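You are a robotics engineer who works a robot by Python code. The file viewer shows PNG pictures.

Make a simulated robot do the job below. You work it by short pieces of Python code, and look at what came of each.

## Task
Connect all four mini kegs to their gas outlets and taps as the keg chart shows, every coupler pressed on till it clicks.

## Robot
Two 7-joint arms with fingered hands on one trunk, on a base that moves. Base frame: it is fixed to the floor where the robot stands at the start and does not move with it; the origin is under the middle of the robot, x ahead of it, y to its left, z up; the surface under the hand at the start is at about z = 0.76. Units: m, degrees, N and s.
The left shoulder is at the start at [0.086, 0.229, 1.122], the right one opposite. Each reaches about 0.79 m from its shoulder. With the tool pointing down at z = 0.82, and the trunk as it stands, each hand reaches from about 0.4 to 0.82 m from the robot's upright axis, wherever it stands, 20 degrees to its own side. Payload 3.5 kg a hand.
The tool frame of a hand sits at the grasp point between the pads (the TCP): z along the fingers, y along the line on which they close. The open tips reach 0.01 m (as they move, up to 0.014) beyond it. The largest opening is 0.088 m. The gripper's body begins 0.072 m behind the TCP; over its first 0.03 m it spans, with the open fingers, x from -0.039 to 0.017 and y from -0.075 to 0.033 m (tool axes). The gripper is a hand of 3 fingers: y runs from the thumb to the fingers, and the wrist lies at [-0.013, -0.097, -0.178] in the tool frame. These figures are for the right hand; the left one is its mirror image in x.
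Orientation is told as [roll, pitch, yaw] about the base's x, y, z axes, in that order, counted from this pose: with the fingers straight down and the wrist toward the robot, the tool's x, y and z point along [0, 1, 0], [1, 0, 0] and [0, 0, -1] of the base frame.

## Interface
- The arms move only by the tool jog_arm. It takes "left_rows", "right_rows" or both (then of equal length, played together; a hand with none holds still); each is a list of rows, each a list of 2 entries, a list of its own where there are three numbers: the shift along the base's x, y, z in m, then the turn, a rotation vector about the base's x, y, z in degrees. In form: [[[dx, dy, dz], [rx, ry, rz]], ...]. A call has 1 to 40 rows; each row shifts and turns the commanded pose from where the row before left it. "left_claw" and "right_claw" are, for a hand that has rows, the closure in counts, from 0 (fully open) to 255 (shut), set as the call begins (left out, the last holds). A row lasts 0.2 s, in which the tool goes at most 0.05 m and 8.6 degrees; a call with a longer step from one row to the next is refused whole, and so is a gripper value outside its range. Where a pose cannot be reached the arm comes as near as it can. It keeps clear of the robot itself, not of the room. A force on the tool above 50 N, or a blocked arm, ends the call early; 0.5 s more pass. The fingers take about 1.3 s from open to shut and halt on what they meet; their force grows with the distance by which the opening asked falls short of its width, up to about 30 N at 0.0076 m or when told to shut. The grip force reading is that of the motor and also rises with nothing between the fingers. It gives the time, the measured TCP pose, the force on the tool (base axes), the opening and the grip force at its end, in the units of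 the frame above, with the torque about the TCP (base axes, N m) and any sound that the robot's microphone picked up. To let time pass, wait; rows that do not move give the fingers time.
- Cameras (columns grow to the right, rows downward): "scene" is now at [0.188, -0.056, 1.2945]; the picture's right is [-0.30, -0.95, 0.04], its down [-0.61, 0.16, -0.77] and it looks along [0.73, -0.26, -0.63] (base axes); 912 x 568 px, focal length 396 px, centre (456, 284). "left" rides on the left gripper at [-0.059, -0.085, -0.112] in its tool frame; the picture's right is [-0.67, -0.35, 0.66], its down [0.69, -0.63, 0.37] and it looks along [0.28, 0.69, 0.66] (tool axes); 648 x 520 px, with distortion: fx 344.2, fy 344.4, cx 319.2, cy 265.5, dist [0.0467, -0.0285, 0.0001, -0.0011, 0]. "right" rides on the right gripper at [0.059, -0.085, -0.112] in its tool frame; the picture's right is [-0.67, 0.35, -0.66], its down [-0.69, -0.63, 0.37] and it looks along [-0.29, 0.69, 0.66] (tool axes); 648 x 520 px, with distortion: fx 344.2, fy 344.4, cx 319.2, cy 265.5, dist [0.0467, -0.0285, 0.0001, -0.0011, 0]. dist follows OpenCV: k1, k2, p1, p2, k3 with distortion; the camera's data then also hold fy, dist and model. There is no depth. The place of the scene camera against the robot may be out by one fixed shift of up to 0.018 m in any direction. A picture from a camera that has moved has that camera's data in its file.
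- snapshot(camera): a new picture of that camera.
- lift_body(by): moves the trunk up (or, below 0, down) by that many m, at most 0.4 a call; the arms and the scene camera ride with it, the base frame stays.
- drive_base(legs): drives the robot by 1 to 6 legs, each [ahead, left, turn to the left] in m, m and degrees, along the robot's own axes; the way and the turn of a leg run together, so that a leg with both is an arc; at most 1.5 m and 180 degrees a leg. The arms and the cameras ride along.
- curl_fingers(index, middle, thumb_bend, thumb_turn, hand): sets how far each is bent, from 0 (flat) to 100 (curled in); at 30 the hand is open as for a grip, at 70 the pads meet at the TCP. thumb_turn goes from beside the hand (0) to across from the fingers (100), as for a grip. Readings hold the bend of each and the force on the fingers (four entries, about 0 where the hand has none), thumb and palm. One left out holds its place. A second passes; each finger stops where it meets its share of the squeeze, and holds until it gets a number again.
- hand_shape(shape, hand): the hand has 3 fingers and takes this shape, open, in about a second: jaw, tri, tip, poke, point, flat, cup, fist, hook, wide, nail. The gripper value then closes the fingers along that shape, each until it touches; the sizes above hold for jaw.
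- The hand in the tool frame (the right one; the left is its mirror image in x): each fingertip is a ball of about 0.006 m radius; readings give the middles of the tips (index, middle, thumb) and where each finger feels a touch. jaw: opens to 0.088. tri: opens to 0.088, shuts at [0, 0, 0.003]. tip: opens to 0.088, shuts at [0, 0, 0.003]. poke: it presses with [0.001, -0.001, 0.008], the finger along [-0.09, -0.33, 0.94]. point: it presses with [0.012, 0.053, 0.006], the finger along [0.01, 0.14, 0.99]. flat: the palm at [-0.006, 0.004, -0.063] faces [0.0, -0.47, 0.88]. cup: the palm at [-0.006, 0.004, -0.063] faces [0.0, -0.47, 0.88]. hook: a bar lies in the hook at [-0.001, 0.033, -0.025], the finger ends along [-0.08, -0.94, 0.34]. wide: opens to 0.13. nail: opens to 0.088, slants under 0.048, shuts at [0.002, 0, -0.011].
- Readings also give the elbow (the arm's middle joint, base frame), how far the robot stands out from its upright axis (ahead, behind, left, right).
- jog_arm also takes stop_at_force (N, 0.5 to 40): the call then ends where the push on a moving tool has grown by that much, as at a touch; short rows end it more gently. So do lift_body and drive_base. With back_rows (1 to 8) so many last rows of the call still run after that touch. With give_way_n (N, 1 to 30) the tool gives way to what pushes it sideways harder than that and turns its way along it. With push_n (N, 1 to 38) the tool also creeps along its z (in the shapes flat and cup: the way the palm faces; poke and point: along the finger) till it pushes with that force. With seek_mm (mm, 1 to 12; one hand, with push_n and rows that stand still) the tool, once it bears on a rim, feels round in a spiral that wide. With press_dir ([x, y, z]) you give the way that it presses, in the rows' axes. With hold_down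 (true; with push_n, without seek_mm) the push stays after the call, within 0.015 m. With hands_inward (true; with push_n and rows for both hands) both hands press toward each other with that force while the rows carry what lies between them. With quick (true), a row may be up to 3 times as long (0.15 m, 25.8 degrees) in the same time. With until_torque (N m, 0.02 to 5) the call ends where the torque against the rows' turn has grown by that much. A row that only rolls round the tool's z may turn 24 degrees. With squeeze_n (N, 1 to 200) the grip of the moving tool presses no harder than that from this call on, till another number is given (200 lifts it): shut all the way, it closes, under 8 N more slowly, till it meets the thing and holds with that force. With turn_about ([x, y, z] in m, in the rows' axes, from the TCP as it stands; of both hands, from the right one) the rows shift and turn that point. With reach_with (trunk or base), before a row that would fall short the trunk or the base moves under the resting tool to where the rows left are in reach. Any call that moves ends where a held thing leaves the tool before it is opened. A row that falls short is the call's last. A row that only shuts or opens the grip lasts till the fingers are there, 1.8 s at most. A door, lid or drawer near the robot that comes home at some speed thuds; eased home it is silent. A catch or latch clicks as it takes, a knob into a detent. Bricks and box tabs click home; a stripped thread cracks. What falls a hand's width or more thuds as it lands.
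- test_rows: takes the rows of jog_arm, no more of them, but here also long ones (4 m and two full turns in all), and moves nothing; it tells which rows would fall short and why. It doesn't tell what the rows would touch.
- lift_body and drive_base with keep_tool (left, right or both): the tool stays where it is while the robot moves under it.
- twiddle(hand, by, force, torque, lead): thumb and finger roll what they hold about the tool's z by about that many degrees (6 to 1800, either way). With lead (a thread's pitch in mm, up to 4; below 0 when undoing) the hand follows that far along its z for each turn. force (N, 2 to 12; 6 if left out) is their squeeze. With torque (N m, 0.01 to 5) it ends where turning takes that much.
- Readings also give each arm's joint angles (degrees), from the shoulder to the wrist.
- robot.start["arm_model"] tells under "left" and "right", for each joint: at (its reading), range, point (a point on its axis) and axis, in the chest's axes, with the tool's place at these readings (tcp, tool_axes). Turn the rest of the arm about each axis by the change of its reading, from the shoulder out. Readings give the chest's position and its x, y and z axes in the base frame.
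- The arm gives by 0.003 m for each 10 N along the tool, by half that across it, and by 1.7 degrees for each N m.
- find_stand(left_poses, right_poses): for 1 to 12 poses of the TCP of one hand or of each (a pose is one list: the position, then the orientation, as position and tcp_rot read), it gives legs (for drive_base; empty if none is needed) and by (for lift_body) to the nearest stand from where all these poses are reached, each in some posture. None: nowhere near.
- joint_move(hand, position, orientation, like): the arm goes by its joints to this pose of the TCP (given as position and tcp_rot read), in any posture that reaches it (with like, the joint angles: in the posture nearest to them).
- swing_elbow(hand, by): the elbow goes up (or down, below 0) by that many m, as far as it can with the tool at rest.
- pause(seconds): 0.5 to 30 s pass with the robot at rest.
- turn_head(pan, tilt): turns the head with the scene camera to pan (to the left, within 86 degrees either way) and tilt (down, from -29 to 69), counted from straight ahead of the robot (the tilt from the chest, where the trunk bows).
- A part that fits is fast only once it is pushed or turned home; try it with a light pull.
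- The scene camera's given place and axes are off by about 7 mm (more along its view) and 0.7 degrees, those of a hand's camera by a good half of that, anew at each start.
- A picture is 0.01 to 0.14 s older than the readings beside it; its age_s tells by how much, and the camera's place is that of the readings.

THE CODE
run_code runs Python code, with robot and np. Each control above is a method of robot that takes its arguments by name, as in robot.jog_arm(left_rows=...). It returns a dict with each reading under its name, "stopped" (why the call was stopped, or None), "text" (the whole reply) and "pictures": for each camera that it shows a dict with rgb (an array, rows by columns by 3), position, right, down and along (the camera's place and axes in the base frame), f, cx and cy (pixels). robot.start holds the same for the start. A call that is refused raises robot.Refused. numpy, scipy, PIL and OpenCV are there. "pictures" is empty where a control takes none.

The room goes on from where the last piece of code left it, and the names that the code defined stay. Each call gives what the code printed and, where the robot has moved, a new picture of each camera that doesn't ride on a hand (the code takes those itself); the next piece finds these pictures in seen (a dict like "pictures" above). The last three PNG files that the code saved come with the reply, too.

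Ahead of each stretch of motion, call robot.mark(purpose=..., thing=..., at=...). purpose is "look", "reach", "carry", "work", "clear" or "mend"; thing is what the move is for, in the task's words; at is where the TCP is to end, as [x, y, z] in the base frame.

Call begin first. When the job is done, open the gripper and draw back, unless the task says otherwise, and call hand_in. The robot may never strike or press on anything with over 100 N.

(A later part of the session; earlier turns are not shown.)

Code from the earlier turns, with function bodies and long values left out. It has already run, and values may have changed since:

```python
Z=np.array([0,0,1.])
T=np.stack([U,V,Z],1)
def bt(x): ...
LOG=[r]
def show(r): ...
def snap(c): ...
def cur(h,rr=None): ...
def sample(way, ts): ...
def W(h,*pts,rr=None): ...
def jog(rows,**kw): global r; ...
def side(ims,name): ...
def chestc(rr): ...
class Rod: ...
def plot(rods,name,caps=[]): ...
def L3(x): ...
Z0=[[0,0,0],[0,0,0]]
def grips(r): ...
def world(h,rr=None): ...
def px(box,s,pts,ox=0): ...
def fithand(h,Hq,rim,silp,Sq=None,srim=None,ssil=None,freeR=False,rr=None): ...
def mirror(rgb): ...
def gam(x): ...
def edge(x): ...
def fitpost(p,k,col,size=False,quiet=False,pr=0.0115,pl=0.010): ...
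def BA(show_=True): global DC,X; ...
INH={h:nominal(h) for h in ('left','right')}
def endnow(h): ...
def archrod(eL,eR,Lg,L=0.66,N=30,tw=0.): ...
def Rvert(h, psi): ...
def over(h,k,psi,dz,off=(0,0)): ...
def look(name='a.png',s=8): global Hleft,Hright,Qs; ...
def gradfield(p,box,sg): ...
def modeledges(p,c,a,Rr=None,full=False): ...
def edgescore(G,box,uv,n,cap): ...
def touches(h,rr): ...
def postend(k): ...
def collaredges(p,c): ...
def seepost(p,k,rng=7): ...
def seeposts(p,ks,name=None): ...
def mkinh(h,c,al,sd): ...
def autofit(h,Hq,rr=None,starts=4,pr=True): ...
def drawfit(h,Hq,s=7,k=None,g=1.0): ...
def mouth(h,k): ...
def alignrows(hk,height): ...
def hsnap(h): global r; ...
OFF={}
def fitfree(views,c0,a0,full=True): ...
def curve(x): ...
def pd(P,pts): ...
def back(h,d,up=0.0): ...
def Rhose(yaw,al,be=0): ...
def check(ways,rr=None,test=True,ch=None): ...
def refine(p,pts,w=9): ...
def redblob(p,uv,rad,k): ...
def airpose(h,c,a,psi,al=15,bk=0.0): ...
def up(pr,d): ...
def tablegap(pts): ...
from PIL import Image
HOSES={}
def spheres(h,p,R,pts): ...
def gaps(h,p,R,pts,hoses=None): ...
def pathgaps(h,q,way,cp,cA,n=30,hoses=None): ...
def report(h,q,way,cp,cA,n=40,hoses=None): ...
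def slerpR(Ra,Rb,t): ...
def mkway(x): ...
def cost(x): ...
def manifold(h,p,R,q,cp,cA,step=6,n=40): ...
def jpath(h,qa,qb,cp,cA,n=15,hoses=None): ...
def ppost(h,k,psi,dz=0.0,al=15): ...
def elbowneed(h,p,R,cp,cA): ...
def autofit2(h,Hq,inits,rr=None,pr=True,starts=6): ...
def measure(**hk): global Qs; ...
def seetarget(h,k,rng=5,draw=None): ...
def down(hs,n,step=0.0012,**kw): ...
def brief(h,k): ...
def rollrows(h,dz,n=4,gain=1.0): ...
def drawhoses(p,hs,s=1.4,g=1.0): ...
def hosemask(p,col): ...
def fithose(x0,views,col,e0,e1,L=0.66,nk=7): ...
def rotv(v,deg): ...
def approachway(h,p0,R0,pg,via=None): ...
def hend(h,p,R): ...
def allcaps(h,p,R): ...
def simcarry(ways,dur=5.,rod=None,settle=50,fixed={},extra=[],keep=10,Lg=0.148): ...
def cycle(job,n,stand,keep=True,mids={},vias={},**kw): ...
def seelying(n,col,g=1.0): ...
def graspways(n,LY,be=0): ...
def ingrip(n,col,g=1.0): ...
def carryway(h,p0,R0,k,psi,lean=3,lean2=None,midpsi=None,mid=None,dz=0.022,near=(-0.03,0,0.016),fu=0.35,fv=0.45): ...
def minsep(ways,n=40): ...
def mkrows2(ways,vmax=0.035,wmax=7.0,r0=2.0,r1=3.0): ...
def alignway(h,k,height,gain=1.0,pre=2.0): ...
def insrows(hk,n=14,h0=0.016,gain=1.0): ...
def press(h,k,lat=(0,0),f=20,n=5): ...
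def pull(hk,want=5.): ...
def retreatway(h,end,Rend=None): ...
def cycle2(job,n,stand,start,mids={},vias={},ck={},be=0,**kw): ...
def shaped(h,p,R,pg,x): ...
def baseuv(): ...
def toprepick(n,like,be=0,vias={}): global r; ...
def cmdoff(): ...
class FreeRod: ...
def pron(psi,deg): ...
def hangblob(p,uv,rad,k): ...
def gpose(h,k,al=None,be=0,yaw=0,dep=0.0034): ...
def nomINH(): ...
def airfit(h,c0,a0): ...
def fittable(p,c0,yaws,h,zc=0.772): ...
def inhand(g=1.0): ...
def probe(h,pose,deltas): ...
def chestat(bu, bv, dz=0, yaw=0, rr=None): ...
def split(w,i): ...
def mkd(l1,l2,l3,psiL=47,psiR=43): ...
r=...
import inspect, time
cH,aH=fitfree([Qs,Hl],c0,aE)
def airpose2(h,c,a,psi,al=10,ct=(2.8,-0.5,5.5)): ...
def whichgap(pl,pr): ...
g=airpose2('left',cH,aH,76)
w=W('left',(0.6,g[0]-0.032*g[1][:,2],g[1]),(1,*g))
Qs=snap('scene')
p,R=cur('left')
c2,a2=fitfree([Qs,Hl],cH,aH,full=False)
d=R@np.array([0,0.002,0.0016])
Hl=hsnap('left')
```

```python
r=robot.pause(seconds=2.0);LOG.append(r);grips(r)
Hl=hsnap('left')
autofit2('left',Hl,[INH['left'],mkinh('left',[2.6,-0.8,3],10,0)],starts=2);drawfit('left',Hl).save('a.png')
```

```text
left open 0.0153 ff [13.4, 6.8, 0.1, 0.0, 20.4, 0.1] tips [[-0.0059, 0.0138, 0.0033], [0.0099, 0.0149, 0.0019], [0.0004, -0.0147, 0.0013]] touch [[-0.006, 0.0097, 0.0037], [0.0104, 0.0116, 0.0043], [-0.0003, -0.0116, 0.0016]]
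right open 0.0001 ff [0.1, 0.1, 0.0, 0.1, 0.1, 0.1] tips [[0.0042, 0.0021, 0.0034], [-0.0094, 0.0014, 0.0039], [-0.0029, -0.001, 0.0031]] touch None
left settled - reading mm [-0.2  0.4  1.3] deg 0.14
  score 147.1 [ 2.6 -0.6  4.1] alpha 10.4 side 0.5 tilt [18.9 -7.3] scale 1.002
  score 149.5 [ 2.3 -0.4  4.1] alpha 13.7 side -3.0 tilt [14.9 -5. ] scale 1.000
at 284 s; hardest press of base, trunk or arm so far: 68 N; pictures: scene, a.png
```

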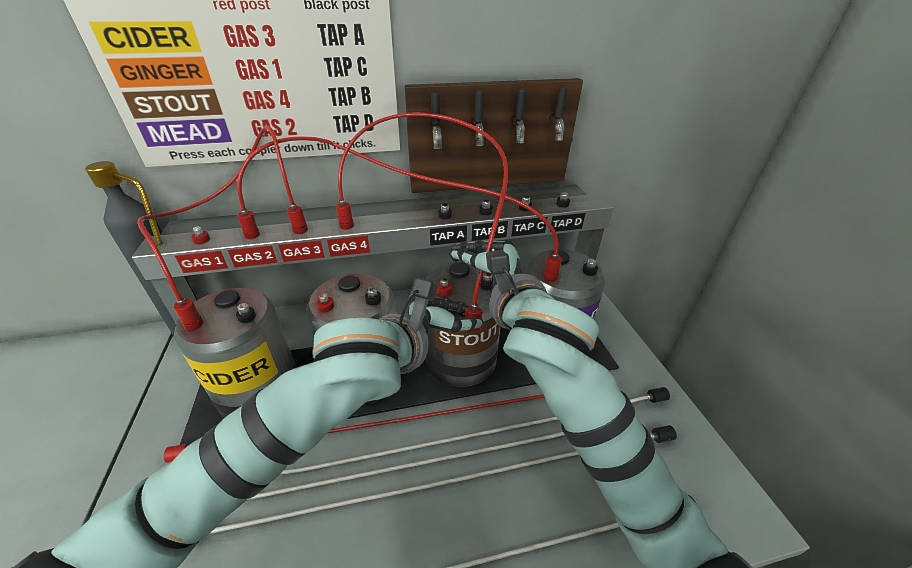

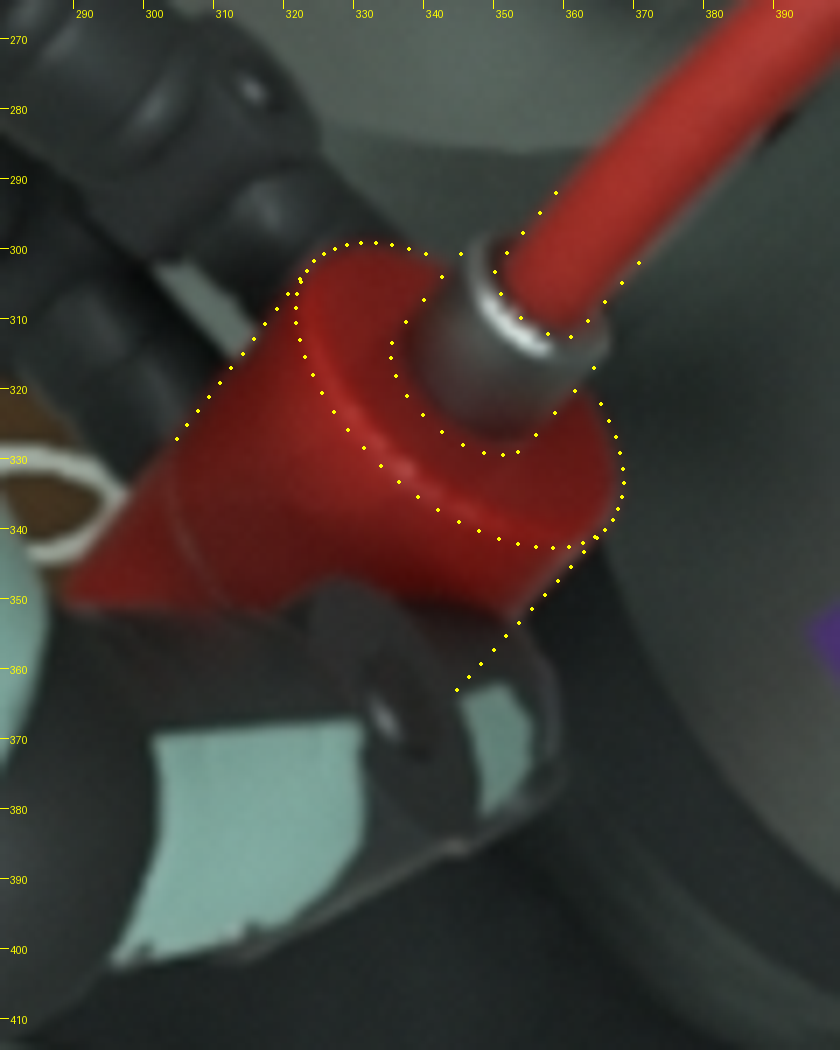

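```python
INH['left']=mkinh('left',[2.5,-0.5,4.2],11.5,-0.8)
cp,cA=chestc(r);qL=np.array(r['left_joint angles']);qR=np.array(r['right_joint angles'])
pl,Rl=cur('left');pr_,Rr_=cur('right')
eL=over('left','SR',60,0.022)
for endR,rz in (([0.73,-0.20,1.085],-10),([0.74,-0.22,1.08],-15),([0.72,-0.18,1.10],0)):
    wr=W('right',(0.35,back('right',0.06,0.012)[0],Rr_),(0.7,bt(endR),rotv(Z,rz)@Rr_),(1,bt(endR),rotv(Z,rz)@Rr_))
    wl=W('left',(0.3,pl+0.003*Z,Rl),(0.65,bt([0.735,-0.075,1.015]),slerpR(Rl,eL[1],0.6)),(0.88,eL[0]+T@np.array([-0.015,-0.002,0.008]),eL[1]),(1,*eL))
    report('right',qR,wr,cp,cA);report('left',qL,wl,cp,cA);minsep({'left':wl,'right':wr})
```

```text
right end q [ 27.  26.   4. 128.  25. -79. 128.] err 0.000 limit margin [ 93.  41. 136.  15. 137.  85.  44.] {'table': '0.033@0.10', 'handtable': '0.261@0.00', 'rack': '0.097@0.64', 'keg': '0.075@0.00', 'mani': '0.131@0.00', 'hose': '0.062@0.69'}
left end q [ 59.   7. -42.  79.  -3. -52. 153.] err 0.000 limit margin [111.  30. 103.  47. 127.  94.  19.] {'table': '0.101@0.69', 'handtable': '0.204@0.00', 'rack': '1.000@0.00', 'keg': '0.028@1.00', 'mani': '0.084@1.00', 'hose': '0.108@0.95'}
hand-hand gap 0.027 TCP span start 0.090 max 0.175
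right end q [ 28.  25.   4. 125.  20. -79. 129.] err 0.000 limit margin [ 93.  41. 136.  15. 141.  85.  43.] {'table': '0.033@0.10', 'handtable': '0.261@0.00', 'rack': '0.102@0.64', 'keg': '0.075@0.00', 'mani': '0.131@0.00', 'hose': '0.052@0.67'}
left end q [ 59.   7. -42.  79.  -3. -52. 153.] err 0.000 limit margin [111.  30. 103.  47. 127.  94.  19.] {'table': '0.101@0.69', 'handtable': '0.204@0.00', 'rack': '1.000@0.00', 'keg': '0.028@1.00', 'mani': '0.084@1.00', 'hose': '0.108@0.95'}
hand-hand gap 0.027 TCP span start 0.090 max 0.186
right end q [ 28.  32.   5. 129.  38. -76. 125.] err 0.000 limit margin [ 93.  41. 136.  14. 126.  88.  45.] {'table': '0.033@0.08', 'handtable': '0.261@0.00', 'rack': '0.073@0.69', 'keg': '0.075@0.00', 'mani': '0.131@0.00', 'hose': '0.074@0.00'}
left end q [ 59.   7. -42.  79.  -3. -52. 153.] err 0.000 limit margin [111.  30. 103.  47. 127.  94.  19.] {'table': '0.101@0.69', 'handtable': '0.204@0.00', 'rack': '1.000@0.00', 'keg': '0.028@1.00', 'mani': '0.084@1.00', 'hose': '0.108@0.95'}
hand-hand gap 0.027 TCP span start 0.090 max 0.172
at 284 s; hardest press of base, trunk or arm so far: 68 N; pictures: none, as the robot has not moved
```

```python
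endR=[0.745,-0.215,1.072];rz=-15
wr=W('right',(0.35,back('right',0.058,0.014)[0],rotv(Z,-4)@Rr_),(0.72,bt(endR),rotv(Z,rz)@Rr_),(1,bt(endR),rotv(Z,rz)@Rr_))
report('right',qR,wr,cp,cA);minsep({'left':wl,'right':wr})
robot.mark(purpose='clear',thing='hose of the Stout gas line',at=L3(bt(endR)))
jog({'right_rows':[Z0]*3},right_claw=130);grips(r)
robot.mark(purpose='carry',thing='red coupler to the Stout keg',at=L3(eL[0]))
jog(mkrows2({'left':wl,'right':wr},vmax=0.02,wmax=4,r0=3,r1=4));show(r);grips(r)
measure(left='SR');o=seetarget('left','SR',draw='b.png');cmdoff()
```

```text
right end q [ 28.  24.   3. 124.  18. -77. 129.] err 0.000 limit margin [ 93.  41. 136.  15. 144.  85.  43.] {'table': '0.031@0.15', 'handtable': '0.261@0.00', 'rack': '0.110@0.67', 'keg': '0.075@0.00', 'mani': '0.131@0.00', 'hose': '0.045@0.72'}
hand-hand gap 0.027 TCP span start 0.090 max 0.177
left open 0.0154 ff [13.5, 6.8, 0.0, 0.1, 20.2, 0.0] tips [[-0.0059, 0.0138, 0.0033], [0.0099, 0.0149, 0.0019], [0.0004, -0.0147, 0.0013]] touch [[-0.0059, 0.0097, 0.0028], [0.0093, 0.0107, 0.003], [0.0003, -0.012, 0.0023]]
right open 0.0407 ff [0.1, 0.0, 0.0, 0.0, 0.0, 0.0] tips [[0.0044, 0.0283, 0.0039], [-0.0089, 0.027, 0.0042], [-0.0007, -0.0278, 0.0028]] touch None
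t 289.0 stopped None
left uvz [ 0.7995 -0.0607  1.004 ] rot [-78.6, 0.7, 12.6] F [-0.2 -0.2 -0.3] open 0.015 grip 19.8 elbow [0.449 0.293 0.971] q [58.6, 6.9, -41.6, 79.1, -3.1, -52.2, 152.5]
right uvz [ 0.745  -0.2134  1.0716] rot [79.4, 0.2, -80.0] F [-0.1 -0.6  0. ] open 0.0407 grip 0.1 elbow [ 0.331 -0.268  0.9  ] q [27.6, 24.4, 2.6, 124.4, 17.9, -77.3, 130.1]
   left joints allow a turn about the tool's z of: [40.0, -70.0]
   right joints allow a turn about the tool's z of: [80.0, -320.0]
   trunk travel left (down, up): [-0.229, 0.226]
   robot x, y, heading: [0.1597, 0.0372, -17.5]
   stands out: [0.687, 0.257, 0.285, 0.43]
   chest position: [0.1853, 0.0074, 1.1534]
   hardest press of base, trunk or arm so far: 68 N
   stops so far: 3
left open 0.015 ff [13.3, 7.0, 0.0, 0.0, 20.1, 0.1] tips [[-0.0028, 0.0126, 0.0034], [0.0089, 0.0139, 0.0029], [0.0023, -0.0148, 0.002]] touch [[-0.0026, 0.0104, 0.004], [0.008, 0.0106, 0.0013], [0.0014, -0.0116, 0.001]]
right open 0.0407 ff [0.0, 0.0, 0.0, 0.0, 0.1, 0.1] tips [[0.0044, 0.0283, 0.0039], [-0.0089, 0.027, 0.0042], [-0.0007, -0.0278, 0.0028]] touch None
left settled - reading mm [0.4 0.9 0.6] deg 0.05
  score 145.8 [ 3.5 -0.4  3.1] alpha 4.0 side -2.6 tilt [ 2.1 -7.3] scale 1.000
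  score 145.8 [ 3.5 -0.5  3.1] alpha 4.0 side -2.6 tilt [ 2.1 -7.3] scale 1.000
  score 144.1 [ 3.5 -0.6  2.5] alpha -0.6 side -0.7 tilt [  6.  -10.3] scale 0.998
left SR mouth - collar top, mm [-1.6  3.6 20.6]
SR seen off by du,dv mm [ 0.2 -0.9] px (np.float64(1.75), np.float64(0.5)) pts 21 score 22
left aim - actual mm [ 0.3 -0.2 -0.3]
right aim - actual mm [-1.3 -0.5  0.8]
at 289 s; hardest press of base, trunk or arm so far: 68 N; pictures: scene, a.png, b.png
```

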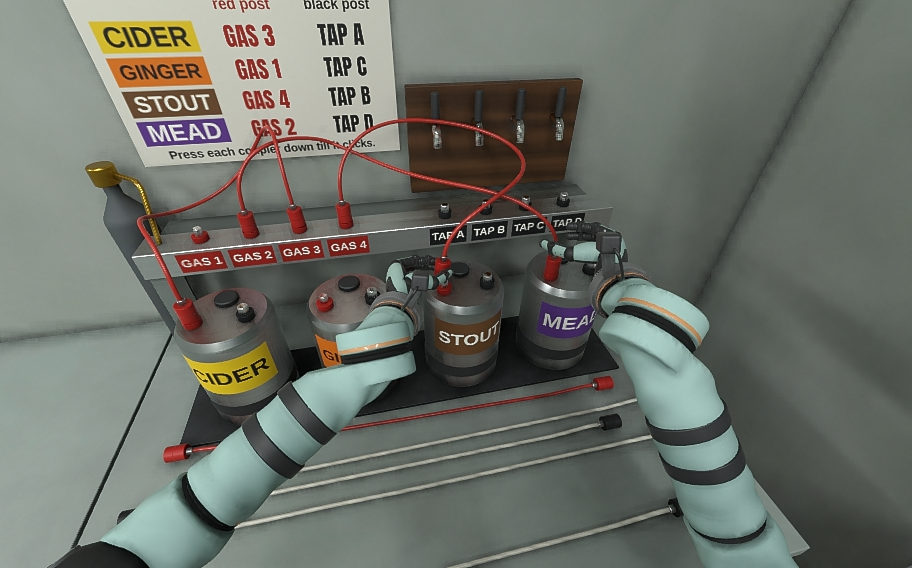

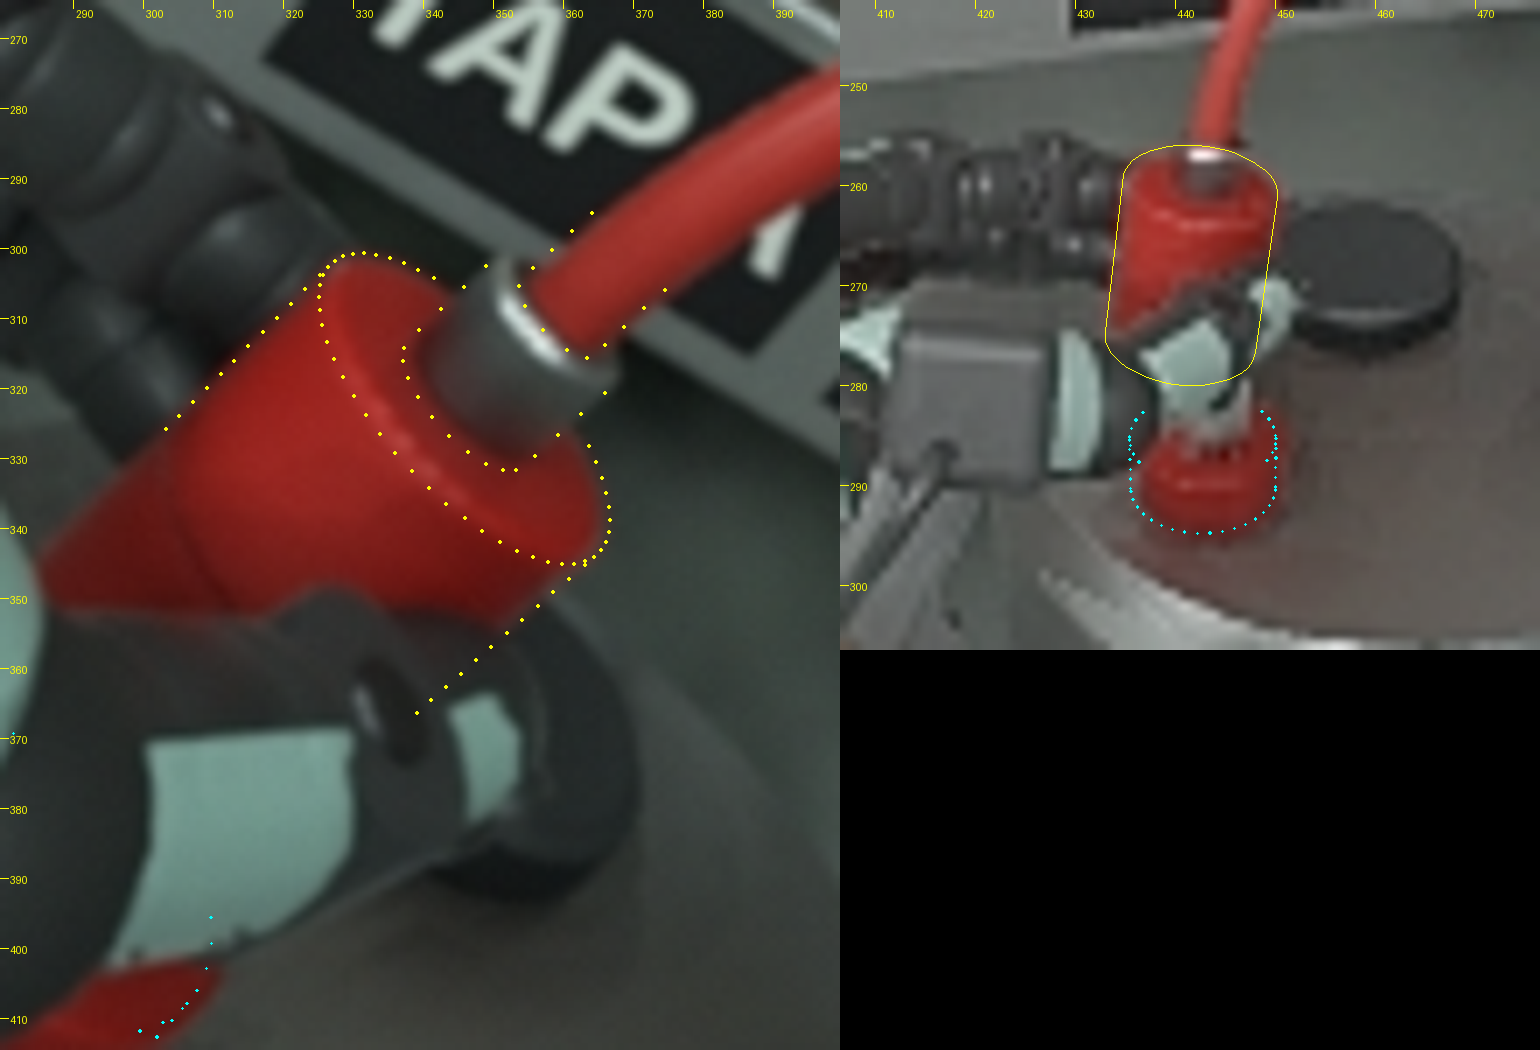

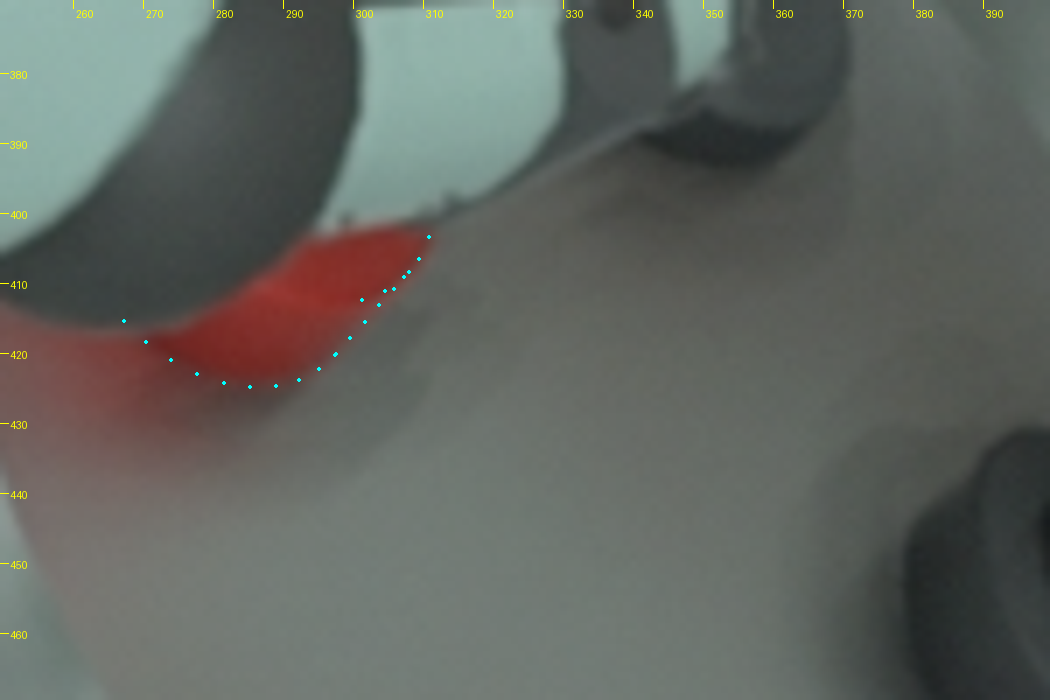

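```python
OFF['SR']=o+[-0.0004,0]
robot.mark(purpose='work',thing='red coupler onto the Stout keg',at=L3(over('left','SR',60,0)[0]))
jog(insrows({'left':'SR'},n=12,gain=0.75),stop_at_force=6);brief('left','SR')
```

```text
left SR mouth - collar top, mm [0.2 0.  8.3]
   stopped stopped in row 13 (left hand): the force on the tool changed by as much as was asked; the commanded pose now lies on the row's line, as far along as the tool got F [ 2.5 -0.3 -1. ] open 0.0141 [] touch [[-0.0011, 0.0103, 0.0032], [0.0104, 0.011, 0.0034], [0.0037, -0.0122, 0.0027]]
at 292 s; hardest press of base, trunk or arm so far: 68 N; pictures: scene
```

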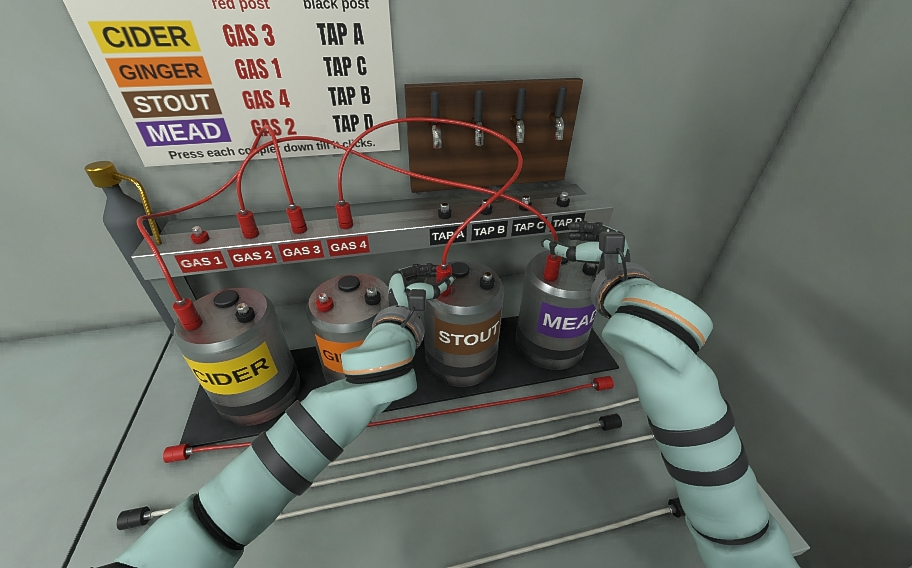

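```python
measure(left='SR');cmdoff()
```

```text
left settled - reading mm [0.2 0.2 0.2] deg 0.28
  score 153.1 [ 5.  -0.7  3.4] alpha 7.5 side -2.3 tilt [-2.4  0.6] scale 1.000
  score 153.1 [ 5.  -0.7  3.4] alpha 7.5 side -2.4 tilt [-2.5  0.6] scale 1.000
  score 153.1 [ 5.  -0.7  3.4] alpha 7.5 side -2.2 tilt [-2.3  0.6] scale 1.000
left SR mouth - collar top, mm [ 0.6 -0.9  6.9]
left aim - actual mm [-0.9 -0.7 -1.1]
right aim - actual mm [-0.2 -0.3  0.7]
at 292 s; hardest press of base, trunk or arm so far: 68 N; pictures: scene, a.png
```

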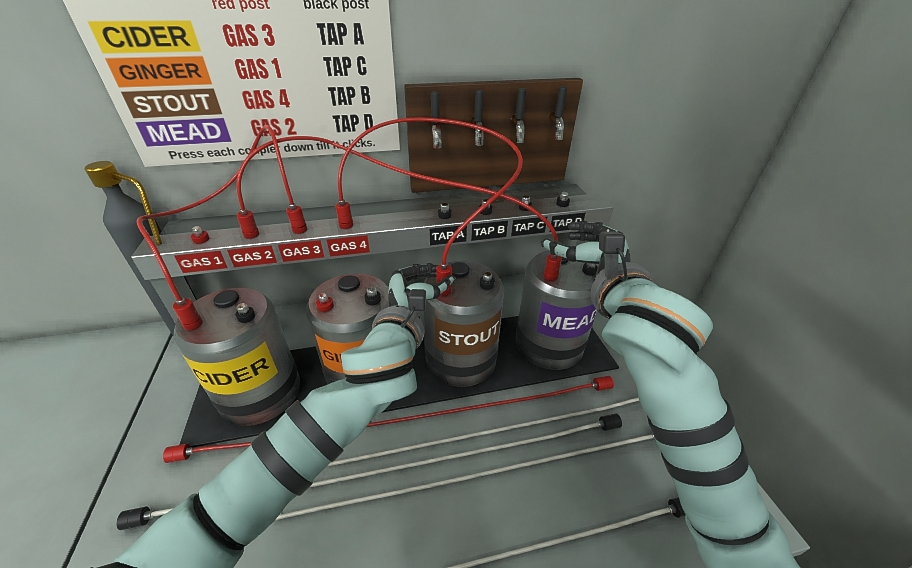

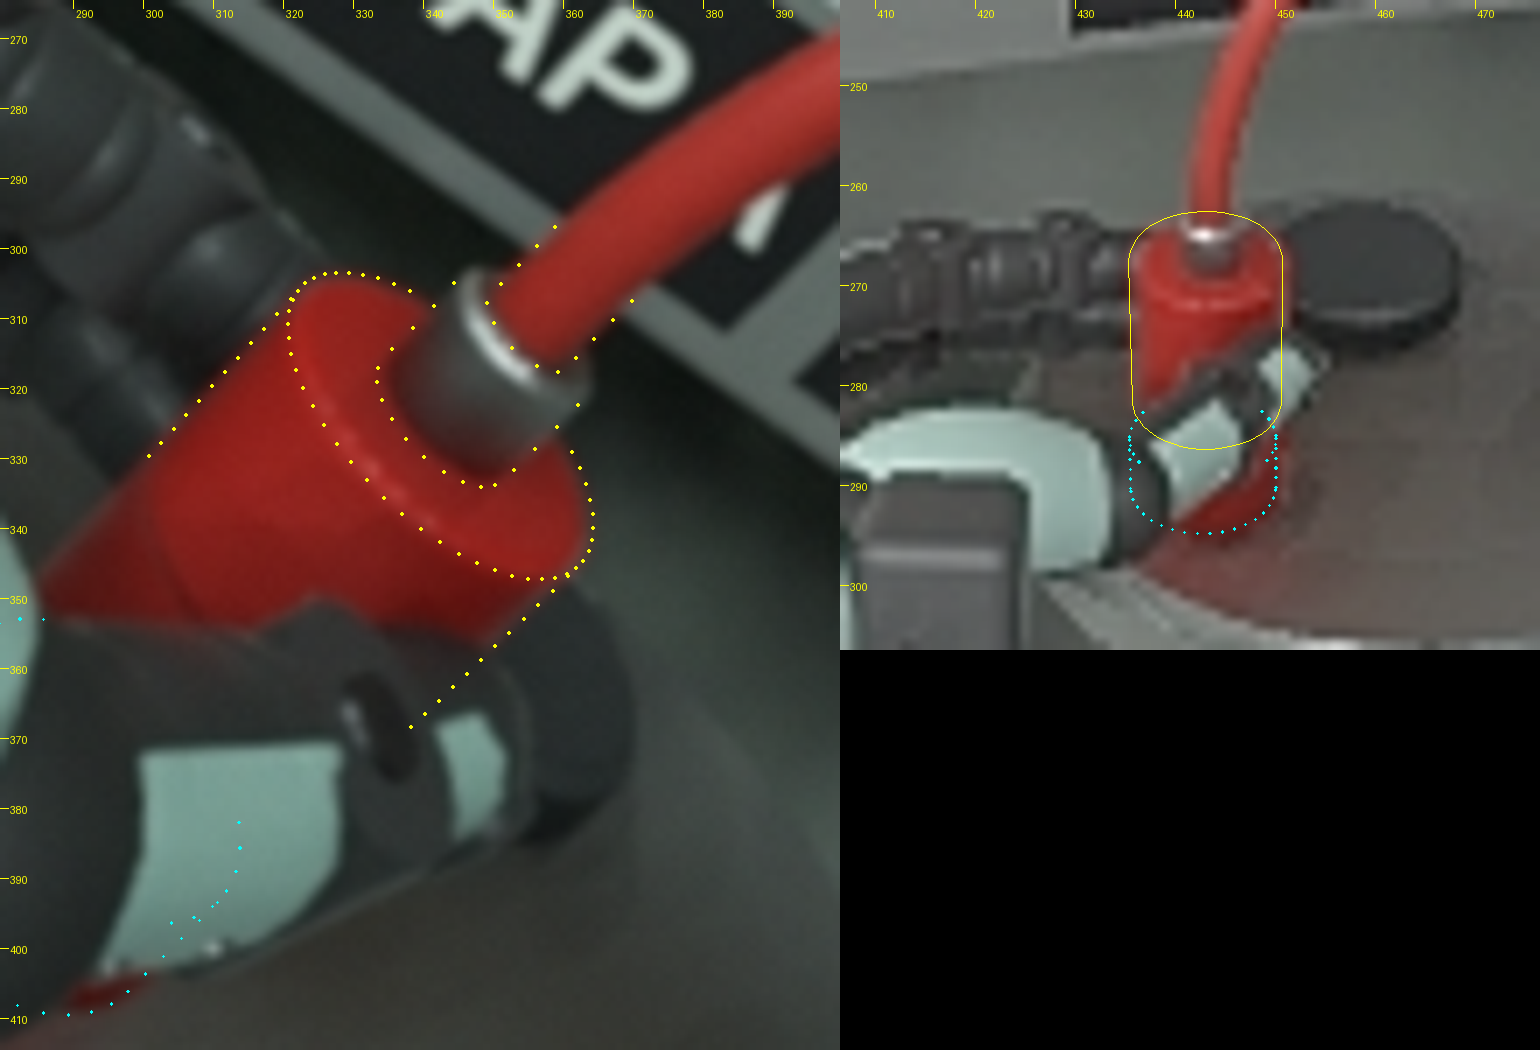

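```python
ok=press('left','SR',(0.0006,0),f=20,n=8);print(ok)
if ok: pull({'left':'SR'},want=6)
```

```text
left SR mouth - collar top, mm [-1.7 -1.6 -5.3]
   stopped None F [ 0.8  2.4 12. ] open 0.0144 ['heard: snap'] touch [[-0.0063, 0.0116, 0.0049], [0.0089, 0.0112, 0.0034], [-0.0025, -0.0114, 0.0022]]
True
left SR mouth - collar top, mm [-0.1 -1.8 -1.7]
   stopped None F [ -1.5   1.3 -10.5] open 0.0144 [] touch [[-0.0067, 0.0087, 0.0027], [0.0101, 0.0107, 0.0028], [0.0029, -0.0134, 0.0014]]
   mean force [-1.63, 1.46, -9.98]
at 296 s; hardest press of base, trunk or arm so far: 68 N; pictures: scene
```

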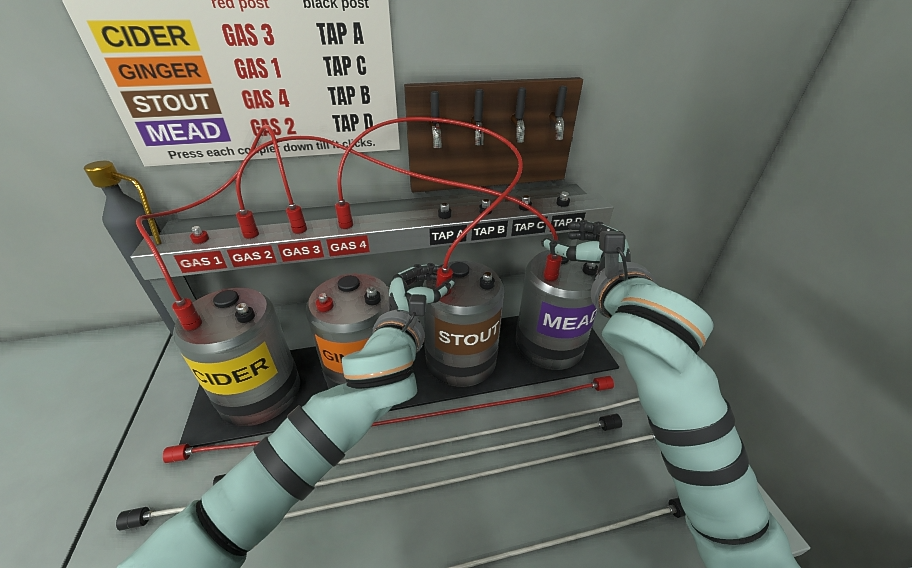

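```python
Qs=snap('scene');Hl=hsnap('left');Hr=hsnap('right')
x0=np.array([postend('G4')[0],[0.95,0.05,1.15],[0.97,-0.03,1.19],[0.97,-0.13,1.18],[0.93,-0.19,1.13],[0.87,-0.15,1.085],[0.82,-0.085,1.05],postend('SR')[0]])
hd=fithose(x0,[Qs,Hl,Hr],'red',postend('G4'),postend('SR'))
hb=fithose(HOSES['b'],[Qs,Hl,Hr],'red',postend('G2'),postend('MR'))
drawhoses(Qs,[hd,hb,HOSES['c']],s=2).save('a.png');side([drawhoses(Hl,[hd,hb]),drawhoses(Hr,[hd,hb])],'b.png')
print(np.round(hd[::5],3));print(np.round(hb[::5],3))
```

```text
left settled - reading mm [-0.2  0.4  1.1] deg 0.16
right settled - reading mm [-1.5  2.2  0.6] deg 0.11
[[ 0.941  0.076  1.057]
 [ 0.952  0.065  1.109]
 [ 0.976  0.032  1.144]
 [ 0.998 -0.016  1.159]
 [ 1.009 -0.07   1.157]
 [ 1.004 -0.124  1.149]
 [ 0.979 -0.171  1.139]
 [ 0.933 -0.2    1.129]
 [ 0.881 -0.199  1.118]
 [ 0.835 -0.172  1.105]
 [ 0.807 -0.131  1.083]
 [ 0.799 -0.087  1.05 ]
 [ 0.802 -0.064  1.002]]
[[ 0.941  0.226  1.057]
 [ 0.954  0.213  1.108]
 [ 0.978  0.176  1.138]
 [ 0.997  0.125  1.142]
 [ 0.997  0.073  1.126]
 [ 0.977  0.025  1.108]
 [ 0.946 -0.02   1.099]
 [ 0.912 -0.063  1.092]
 [ 0.873 -0.102  1.096]
 [ 0.835 -0.142  1.101]
 [ 0.81  -0.188  1.089]
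 [ 0.802 -0.227  1.054]
 [ 0.803 -0.244  1.003]]
at 296 s; hardest press of base, trunk or arm so far: 68 N; pictures: a.png, b.png
```

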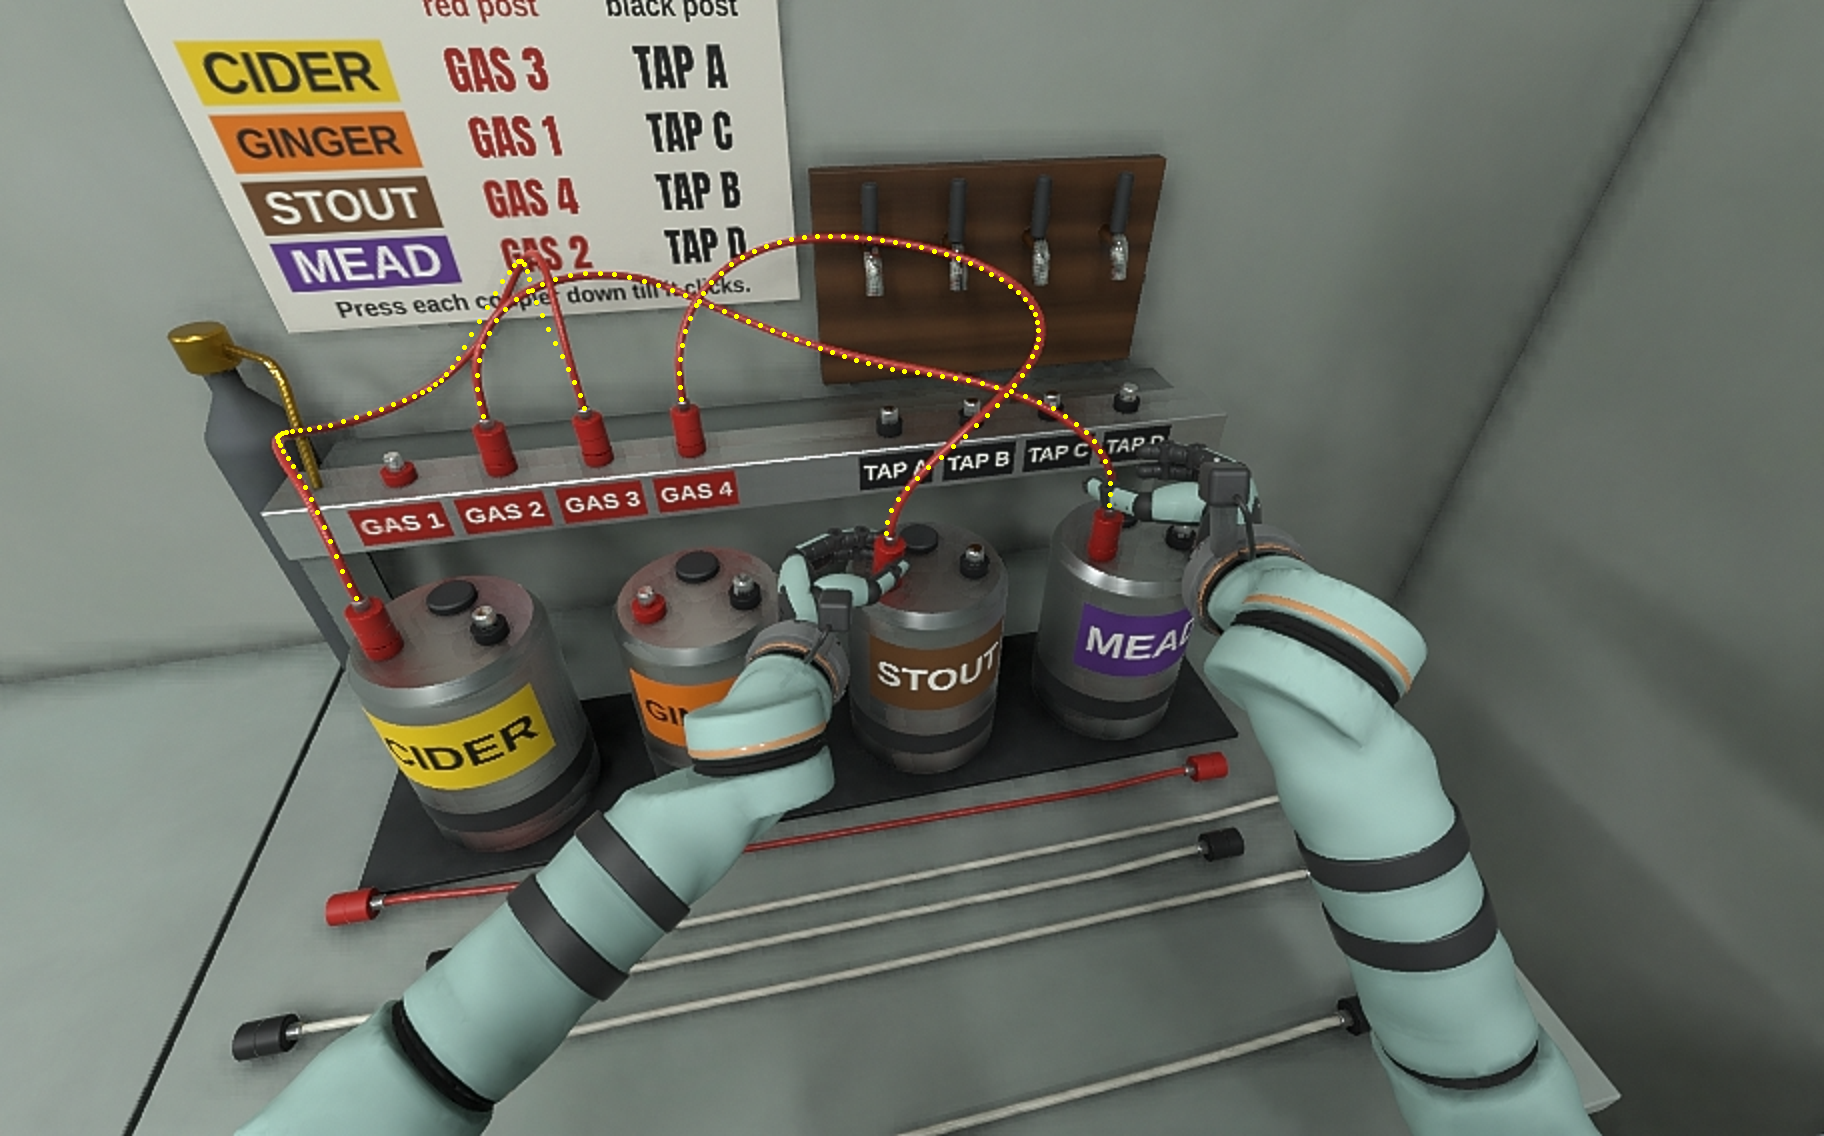

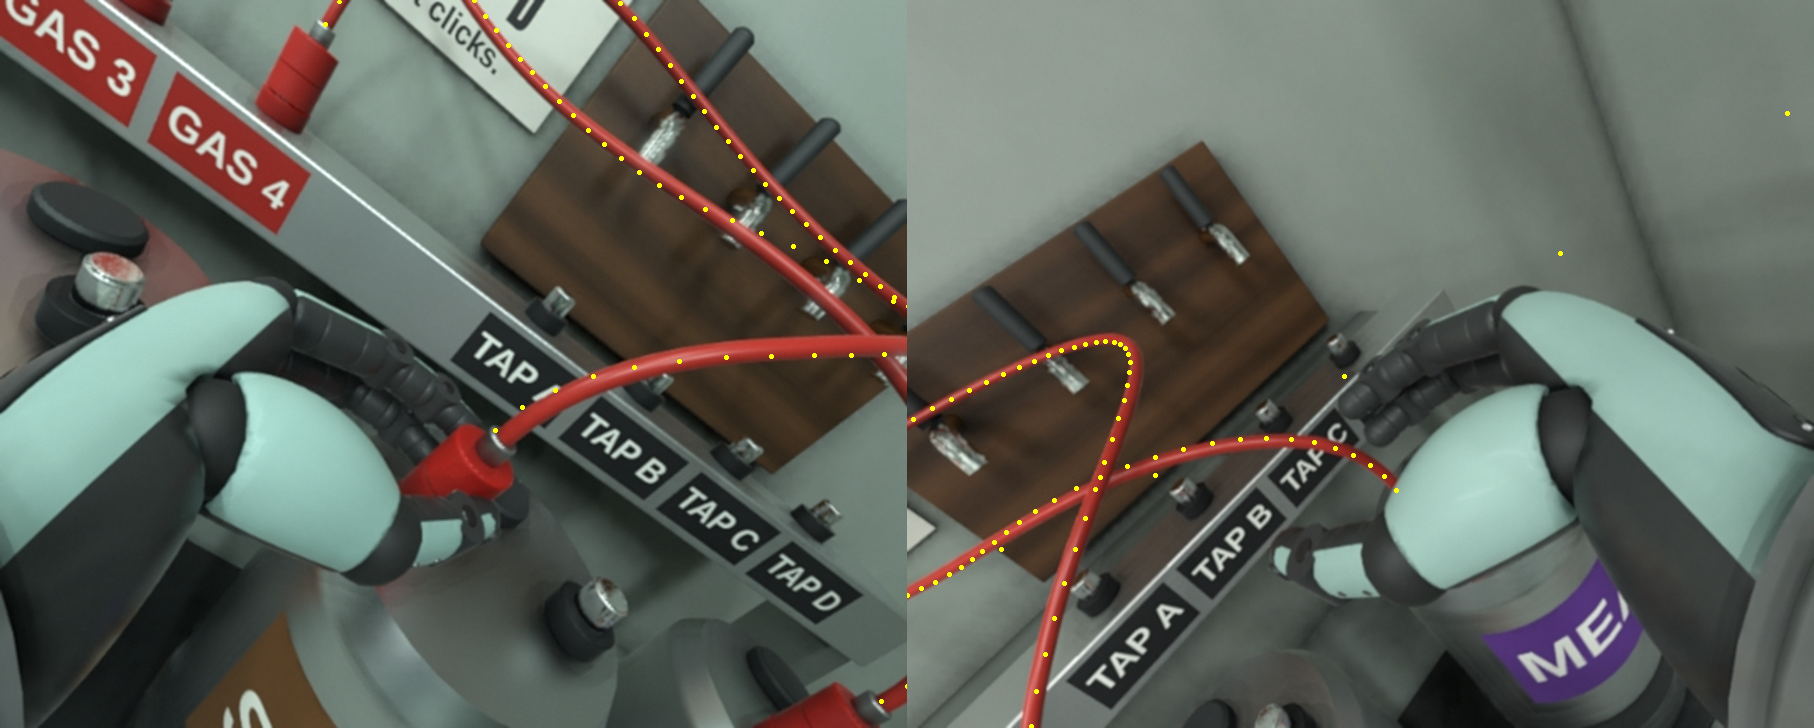

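```python
HOSES['d']=hd;HOSES['b']=hb
```

```text
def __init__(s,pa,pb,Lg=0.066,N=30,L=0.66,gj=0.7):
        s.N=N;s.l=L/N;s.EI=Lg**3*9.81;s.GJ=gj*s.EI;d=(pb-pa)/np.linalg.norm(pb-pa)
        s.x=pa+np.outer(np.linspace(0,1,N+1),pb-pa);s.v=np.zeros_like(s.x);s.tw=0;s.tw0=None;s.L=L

at 296 s; hardest press of base, trunk or arm so far: 68 N; pictures: none, as the robot has not moved
```

```python
def mkrod(x,Lg=0.148,L=0.66):
    rod=Rod(x[0],x[-1],Lg=Lg,L=L);rod.x=x[::2].copy() if len(x)==61 else x.copy();return rod
ENDS={'b':('G2','MR'),'c':('CR','G3'),'d':('G4','SR')}
def rodcaps(rod): return [(rod.x[i],rod.x[i+2],0.003) for i in range(0,rod.N,2)]
def simall(ways,dur,rods,carried=None,settle=25,keep=6,fixed={}):
    n=int(dur/0.02);ts=np.linspace(0,1,n);ts=0.45*ts+0.55*(1-np.cos(np.pi*ts))/2;S_={h:sample(w,ts) for h,w in ways.items()};S_={h:(P,Rs.as_matrix()) for h,(P,Rs) in S_.items()};tr=[]
    for j,i in enumerate(list(range(n))+[n-1]*settle):
        caps=[c for h in S_ for c in allcaps(h,S_[h][0][i],S_[h][1][i])];rc={k:rodcaps(x) for k,x in rods.items()}
        for k,rod in rods.items():
            oc=[c for k2 in rc if k2!=k for c in rc[k2]]
            if k==carried:
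                e={h:fixed.get(h) or hend(h,S_[h][0][i],S_[h][1][i]) for h in ('left','right')};rod.step(e['left'],e['right'],caps+oc)
            else: rod.step(postend(ENDS[k][0]),postend(ENDS[k][1]),caps+oc)
        if j%(n//keep)==0 and j>0: tr.append({k:x.x.copy() for k,x in rods.items()})
    return tr,caps
nomINH()
import copy
t0=time.time()
R0={k:mkrod(HOSES[k]) for k in 'bd'}
far=(bt([0.6,-0.3,1.2]),Rvert('right',40))
simall({'right':[(0,*far),(1,*far)]},1.0,R0,settle=25)
print(time.time()-t0)
ims=[plot([HOSES['b'],HOSES['d'],R0['b'].x,R0['d'].x],'/tmp/t.png')]
rods=copy.deepcopy(R0);e=over('right','TA',40,0.022)
w=[(0,e[0]+T@np.array([-0.12,-0.03,0.13]),e[1]),(0.45,e[0]+T@np.array([-0.015,0,0.11]),e[1]),(0.75,e[0]+0.05*Z,e[1]),(1,*e)]
tr,caps=simall({'right':w},3,rods)
ims.append(plot([rods['b'].x,rods['d'].x],'/tmp/t.png',caps))
im=Image.new('RGB',(1500,1240));im.paste(ims[0],(0,0));im.paste(ims[1],(0,620));im.save('a.png')
```

```text
1.6967253684997559
at 296 s; hardest press of base, trunk or arm so far: 68 N; pictures: t.png, a.png
```

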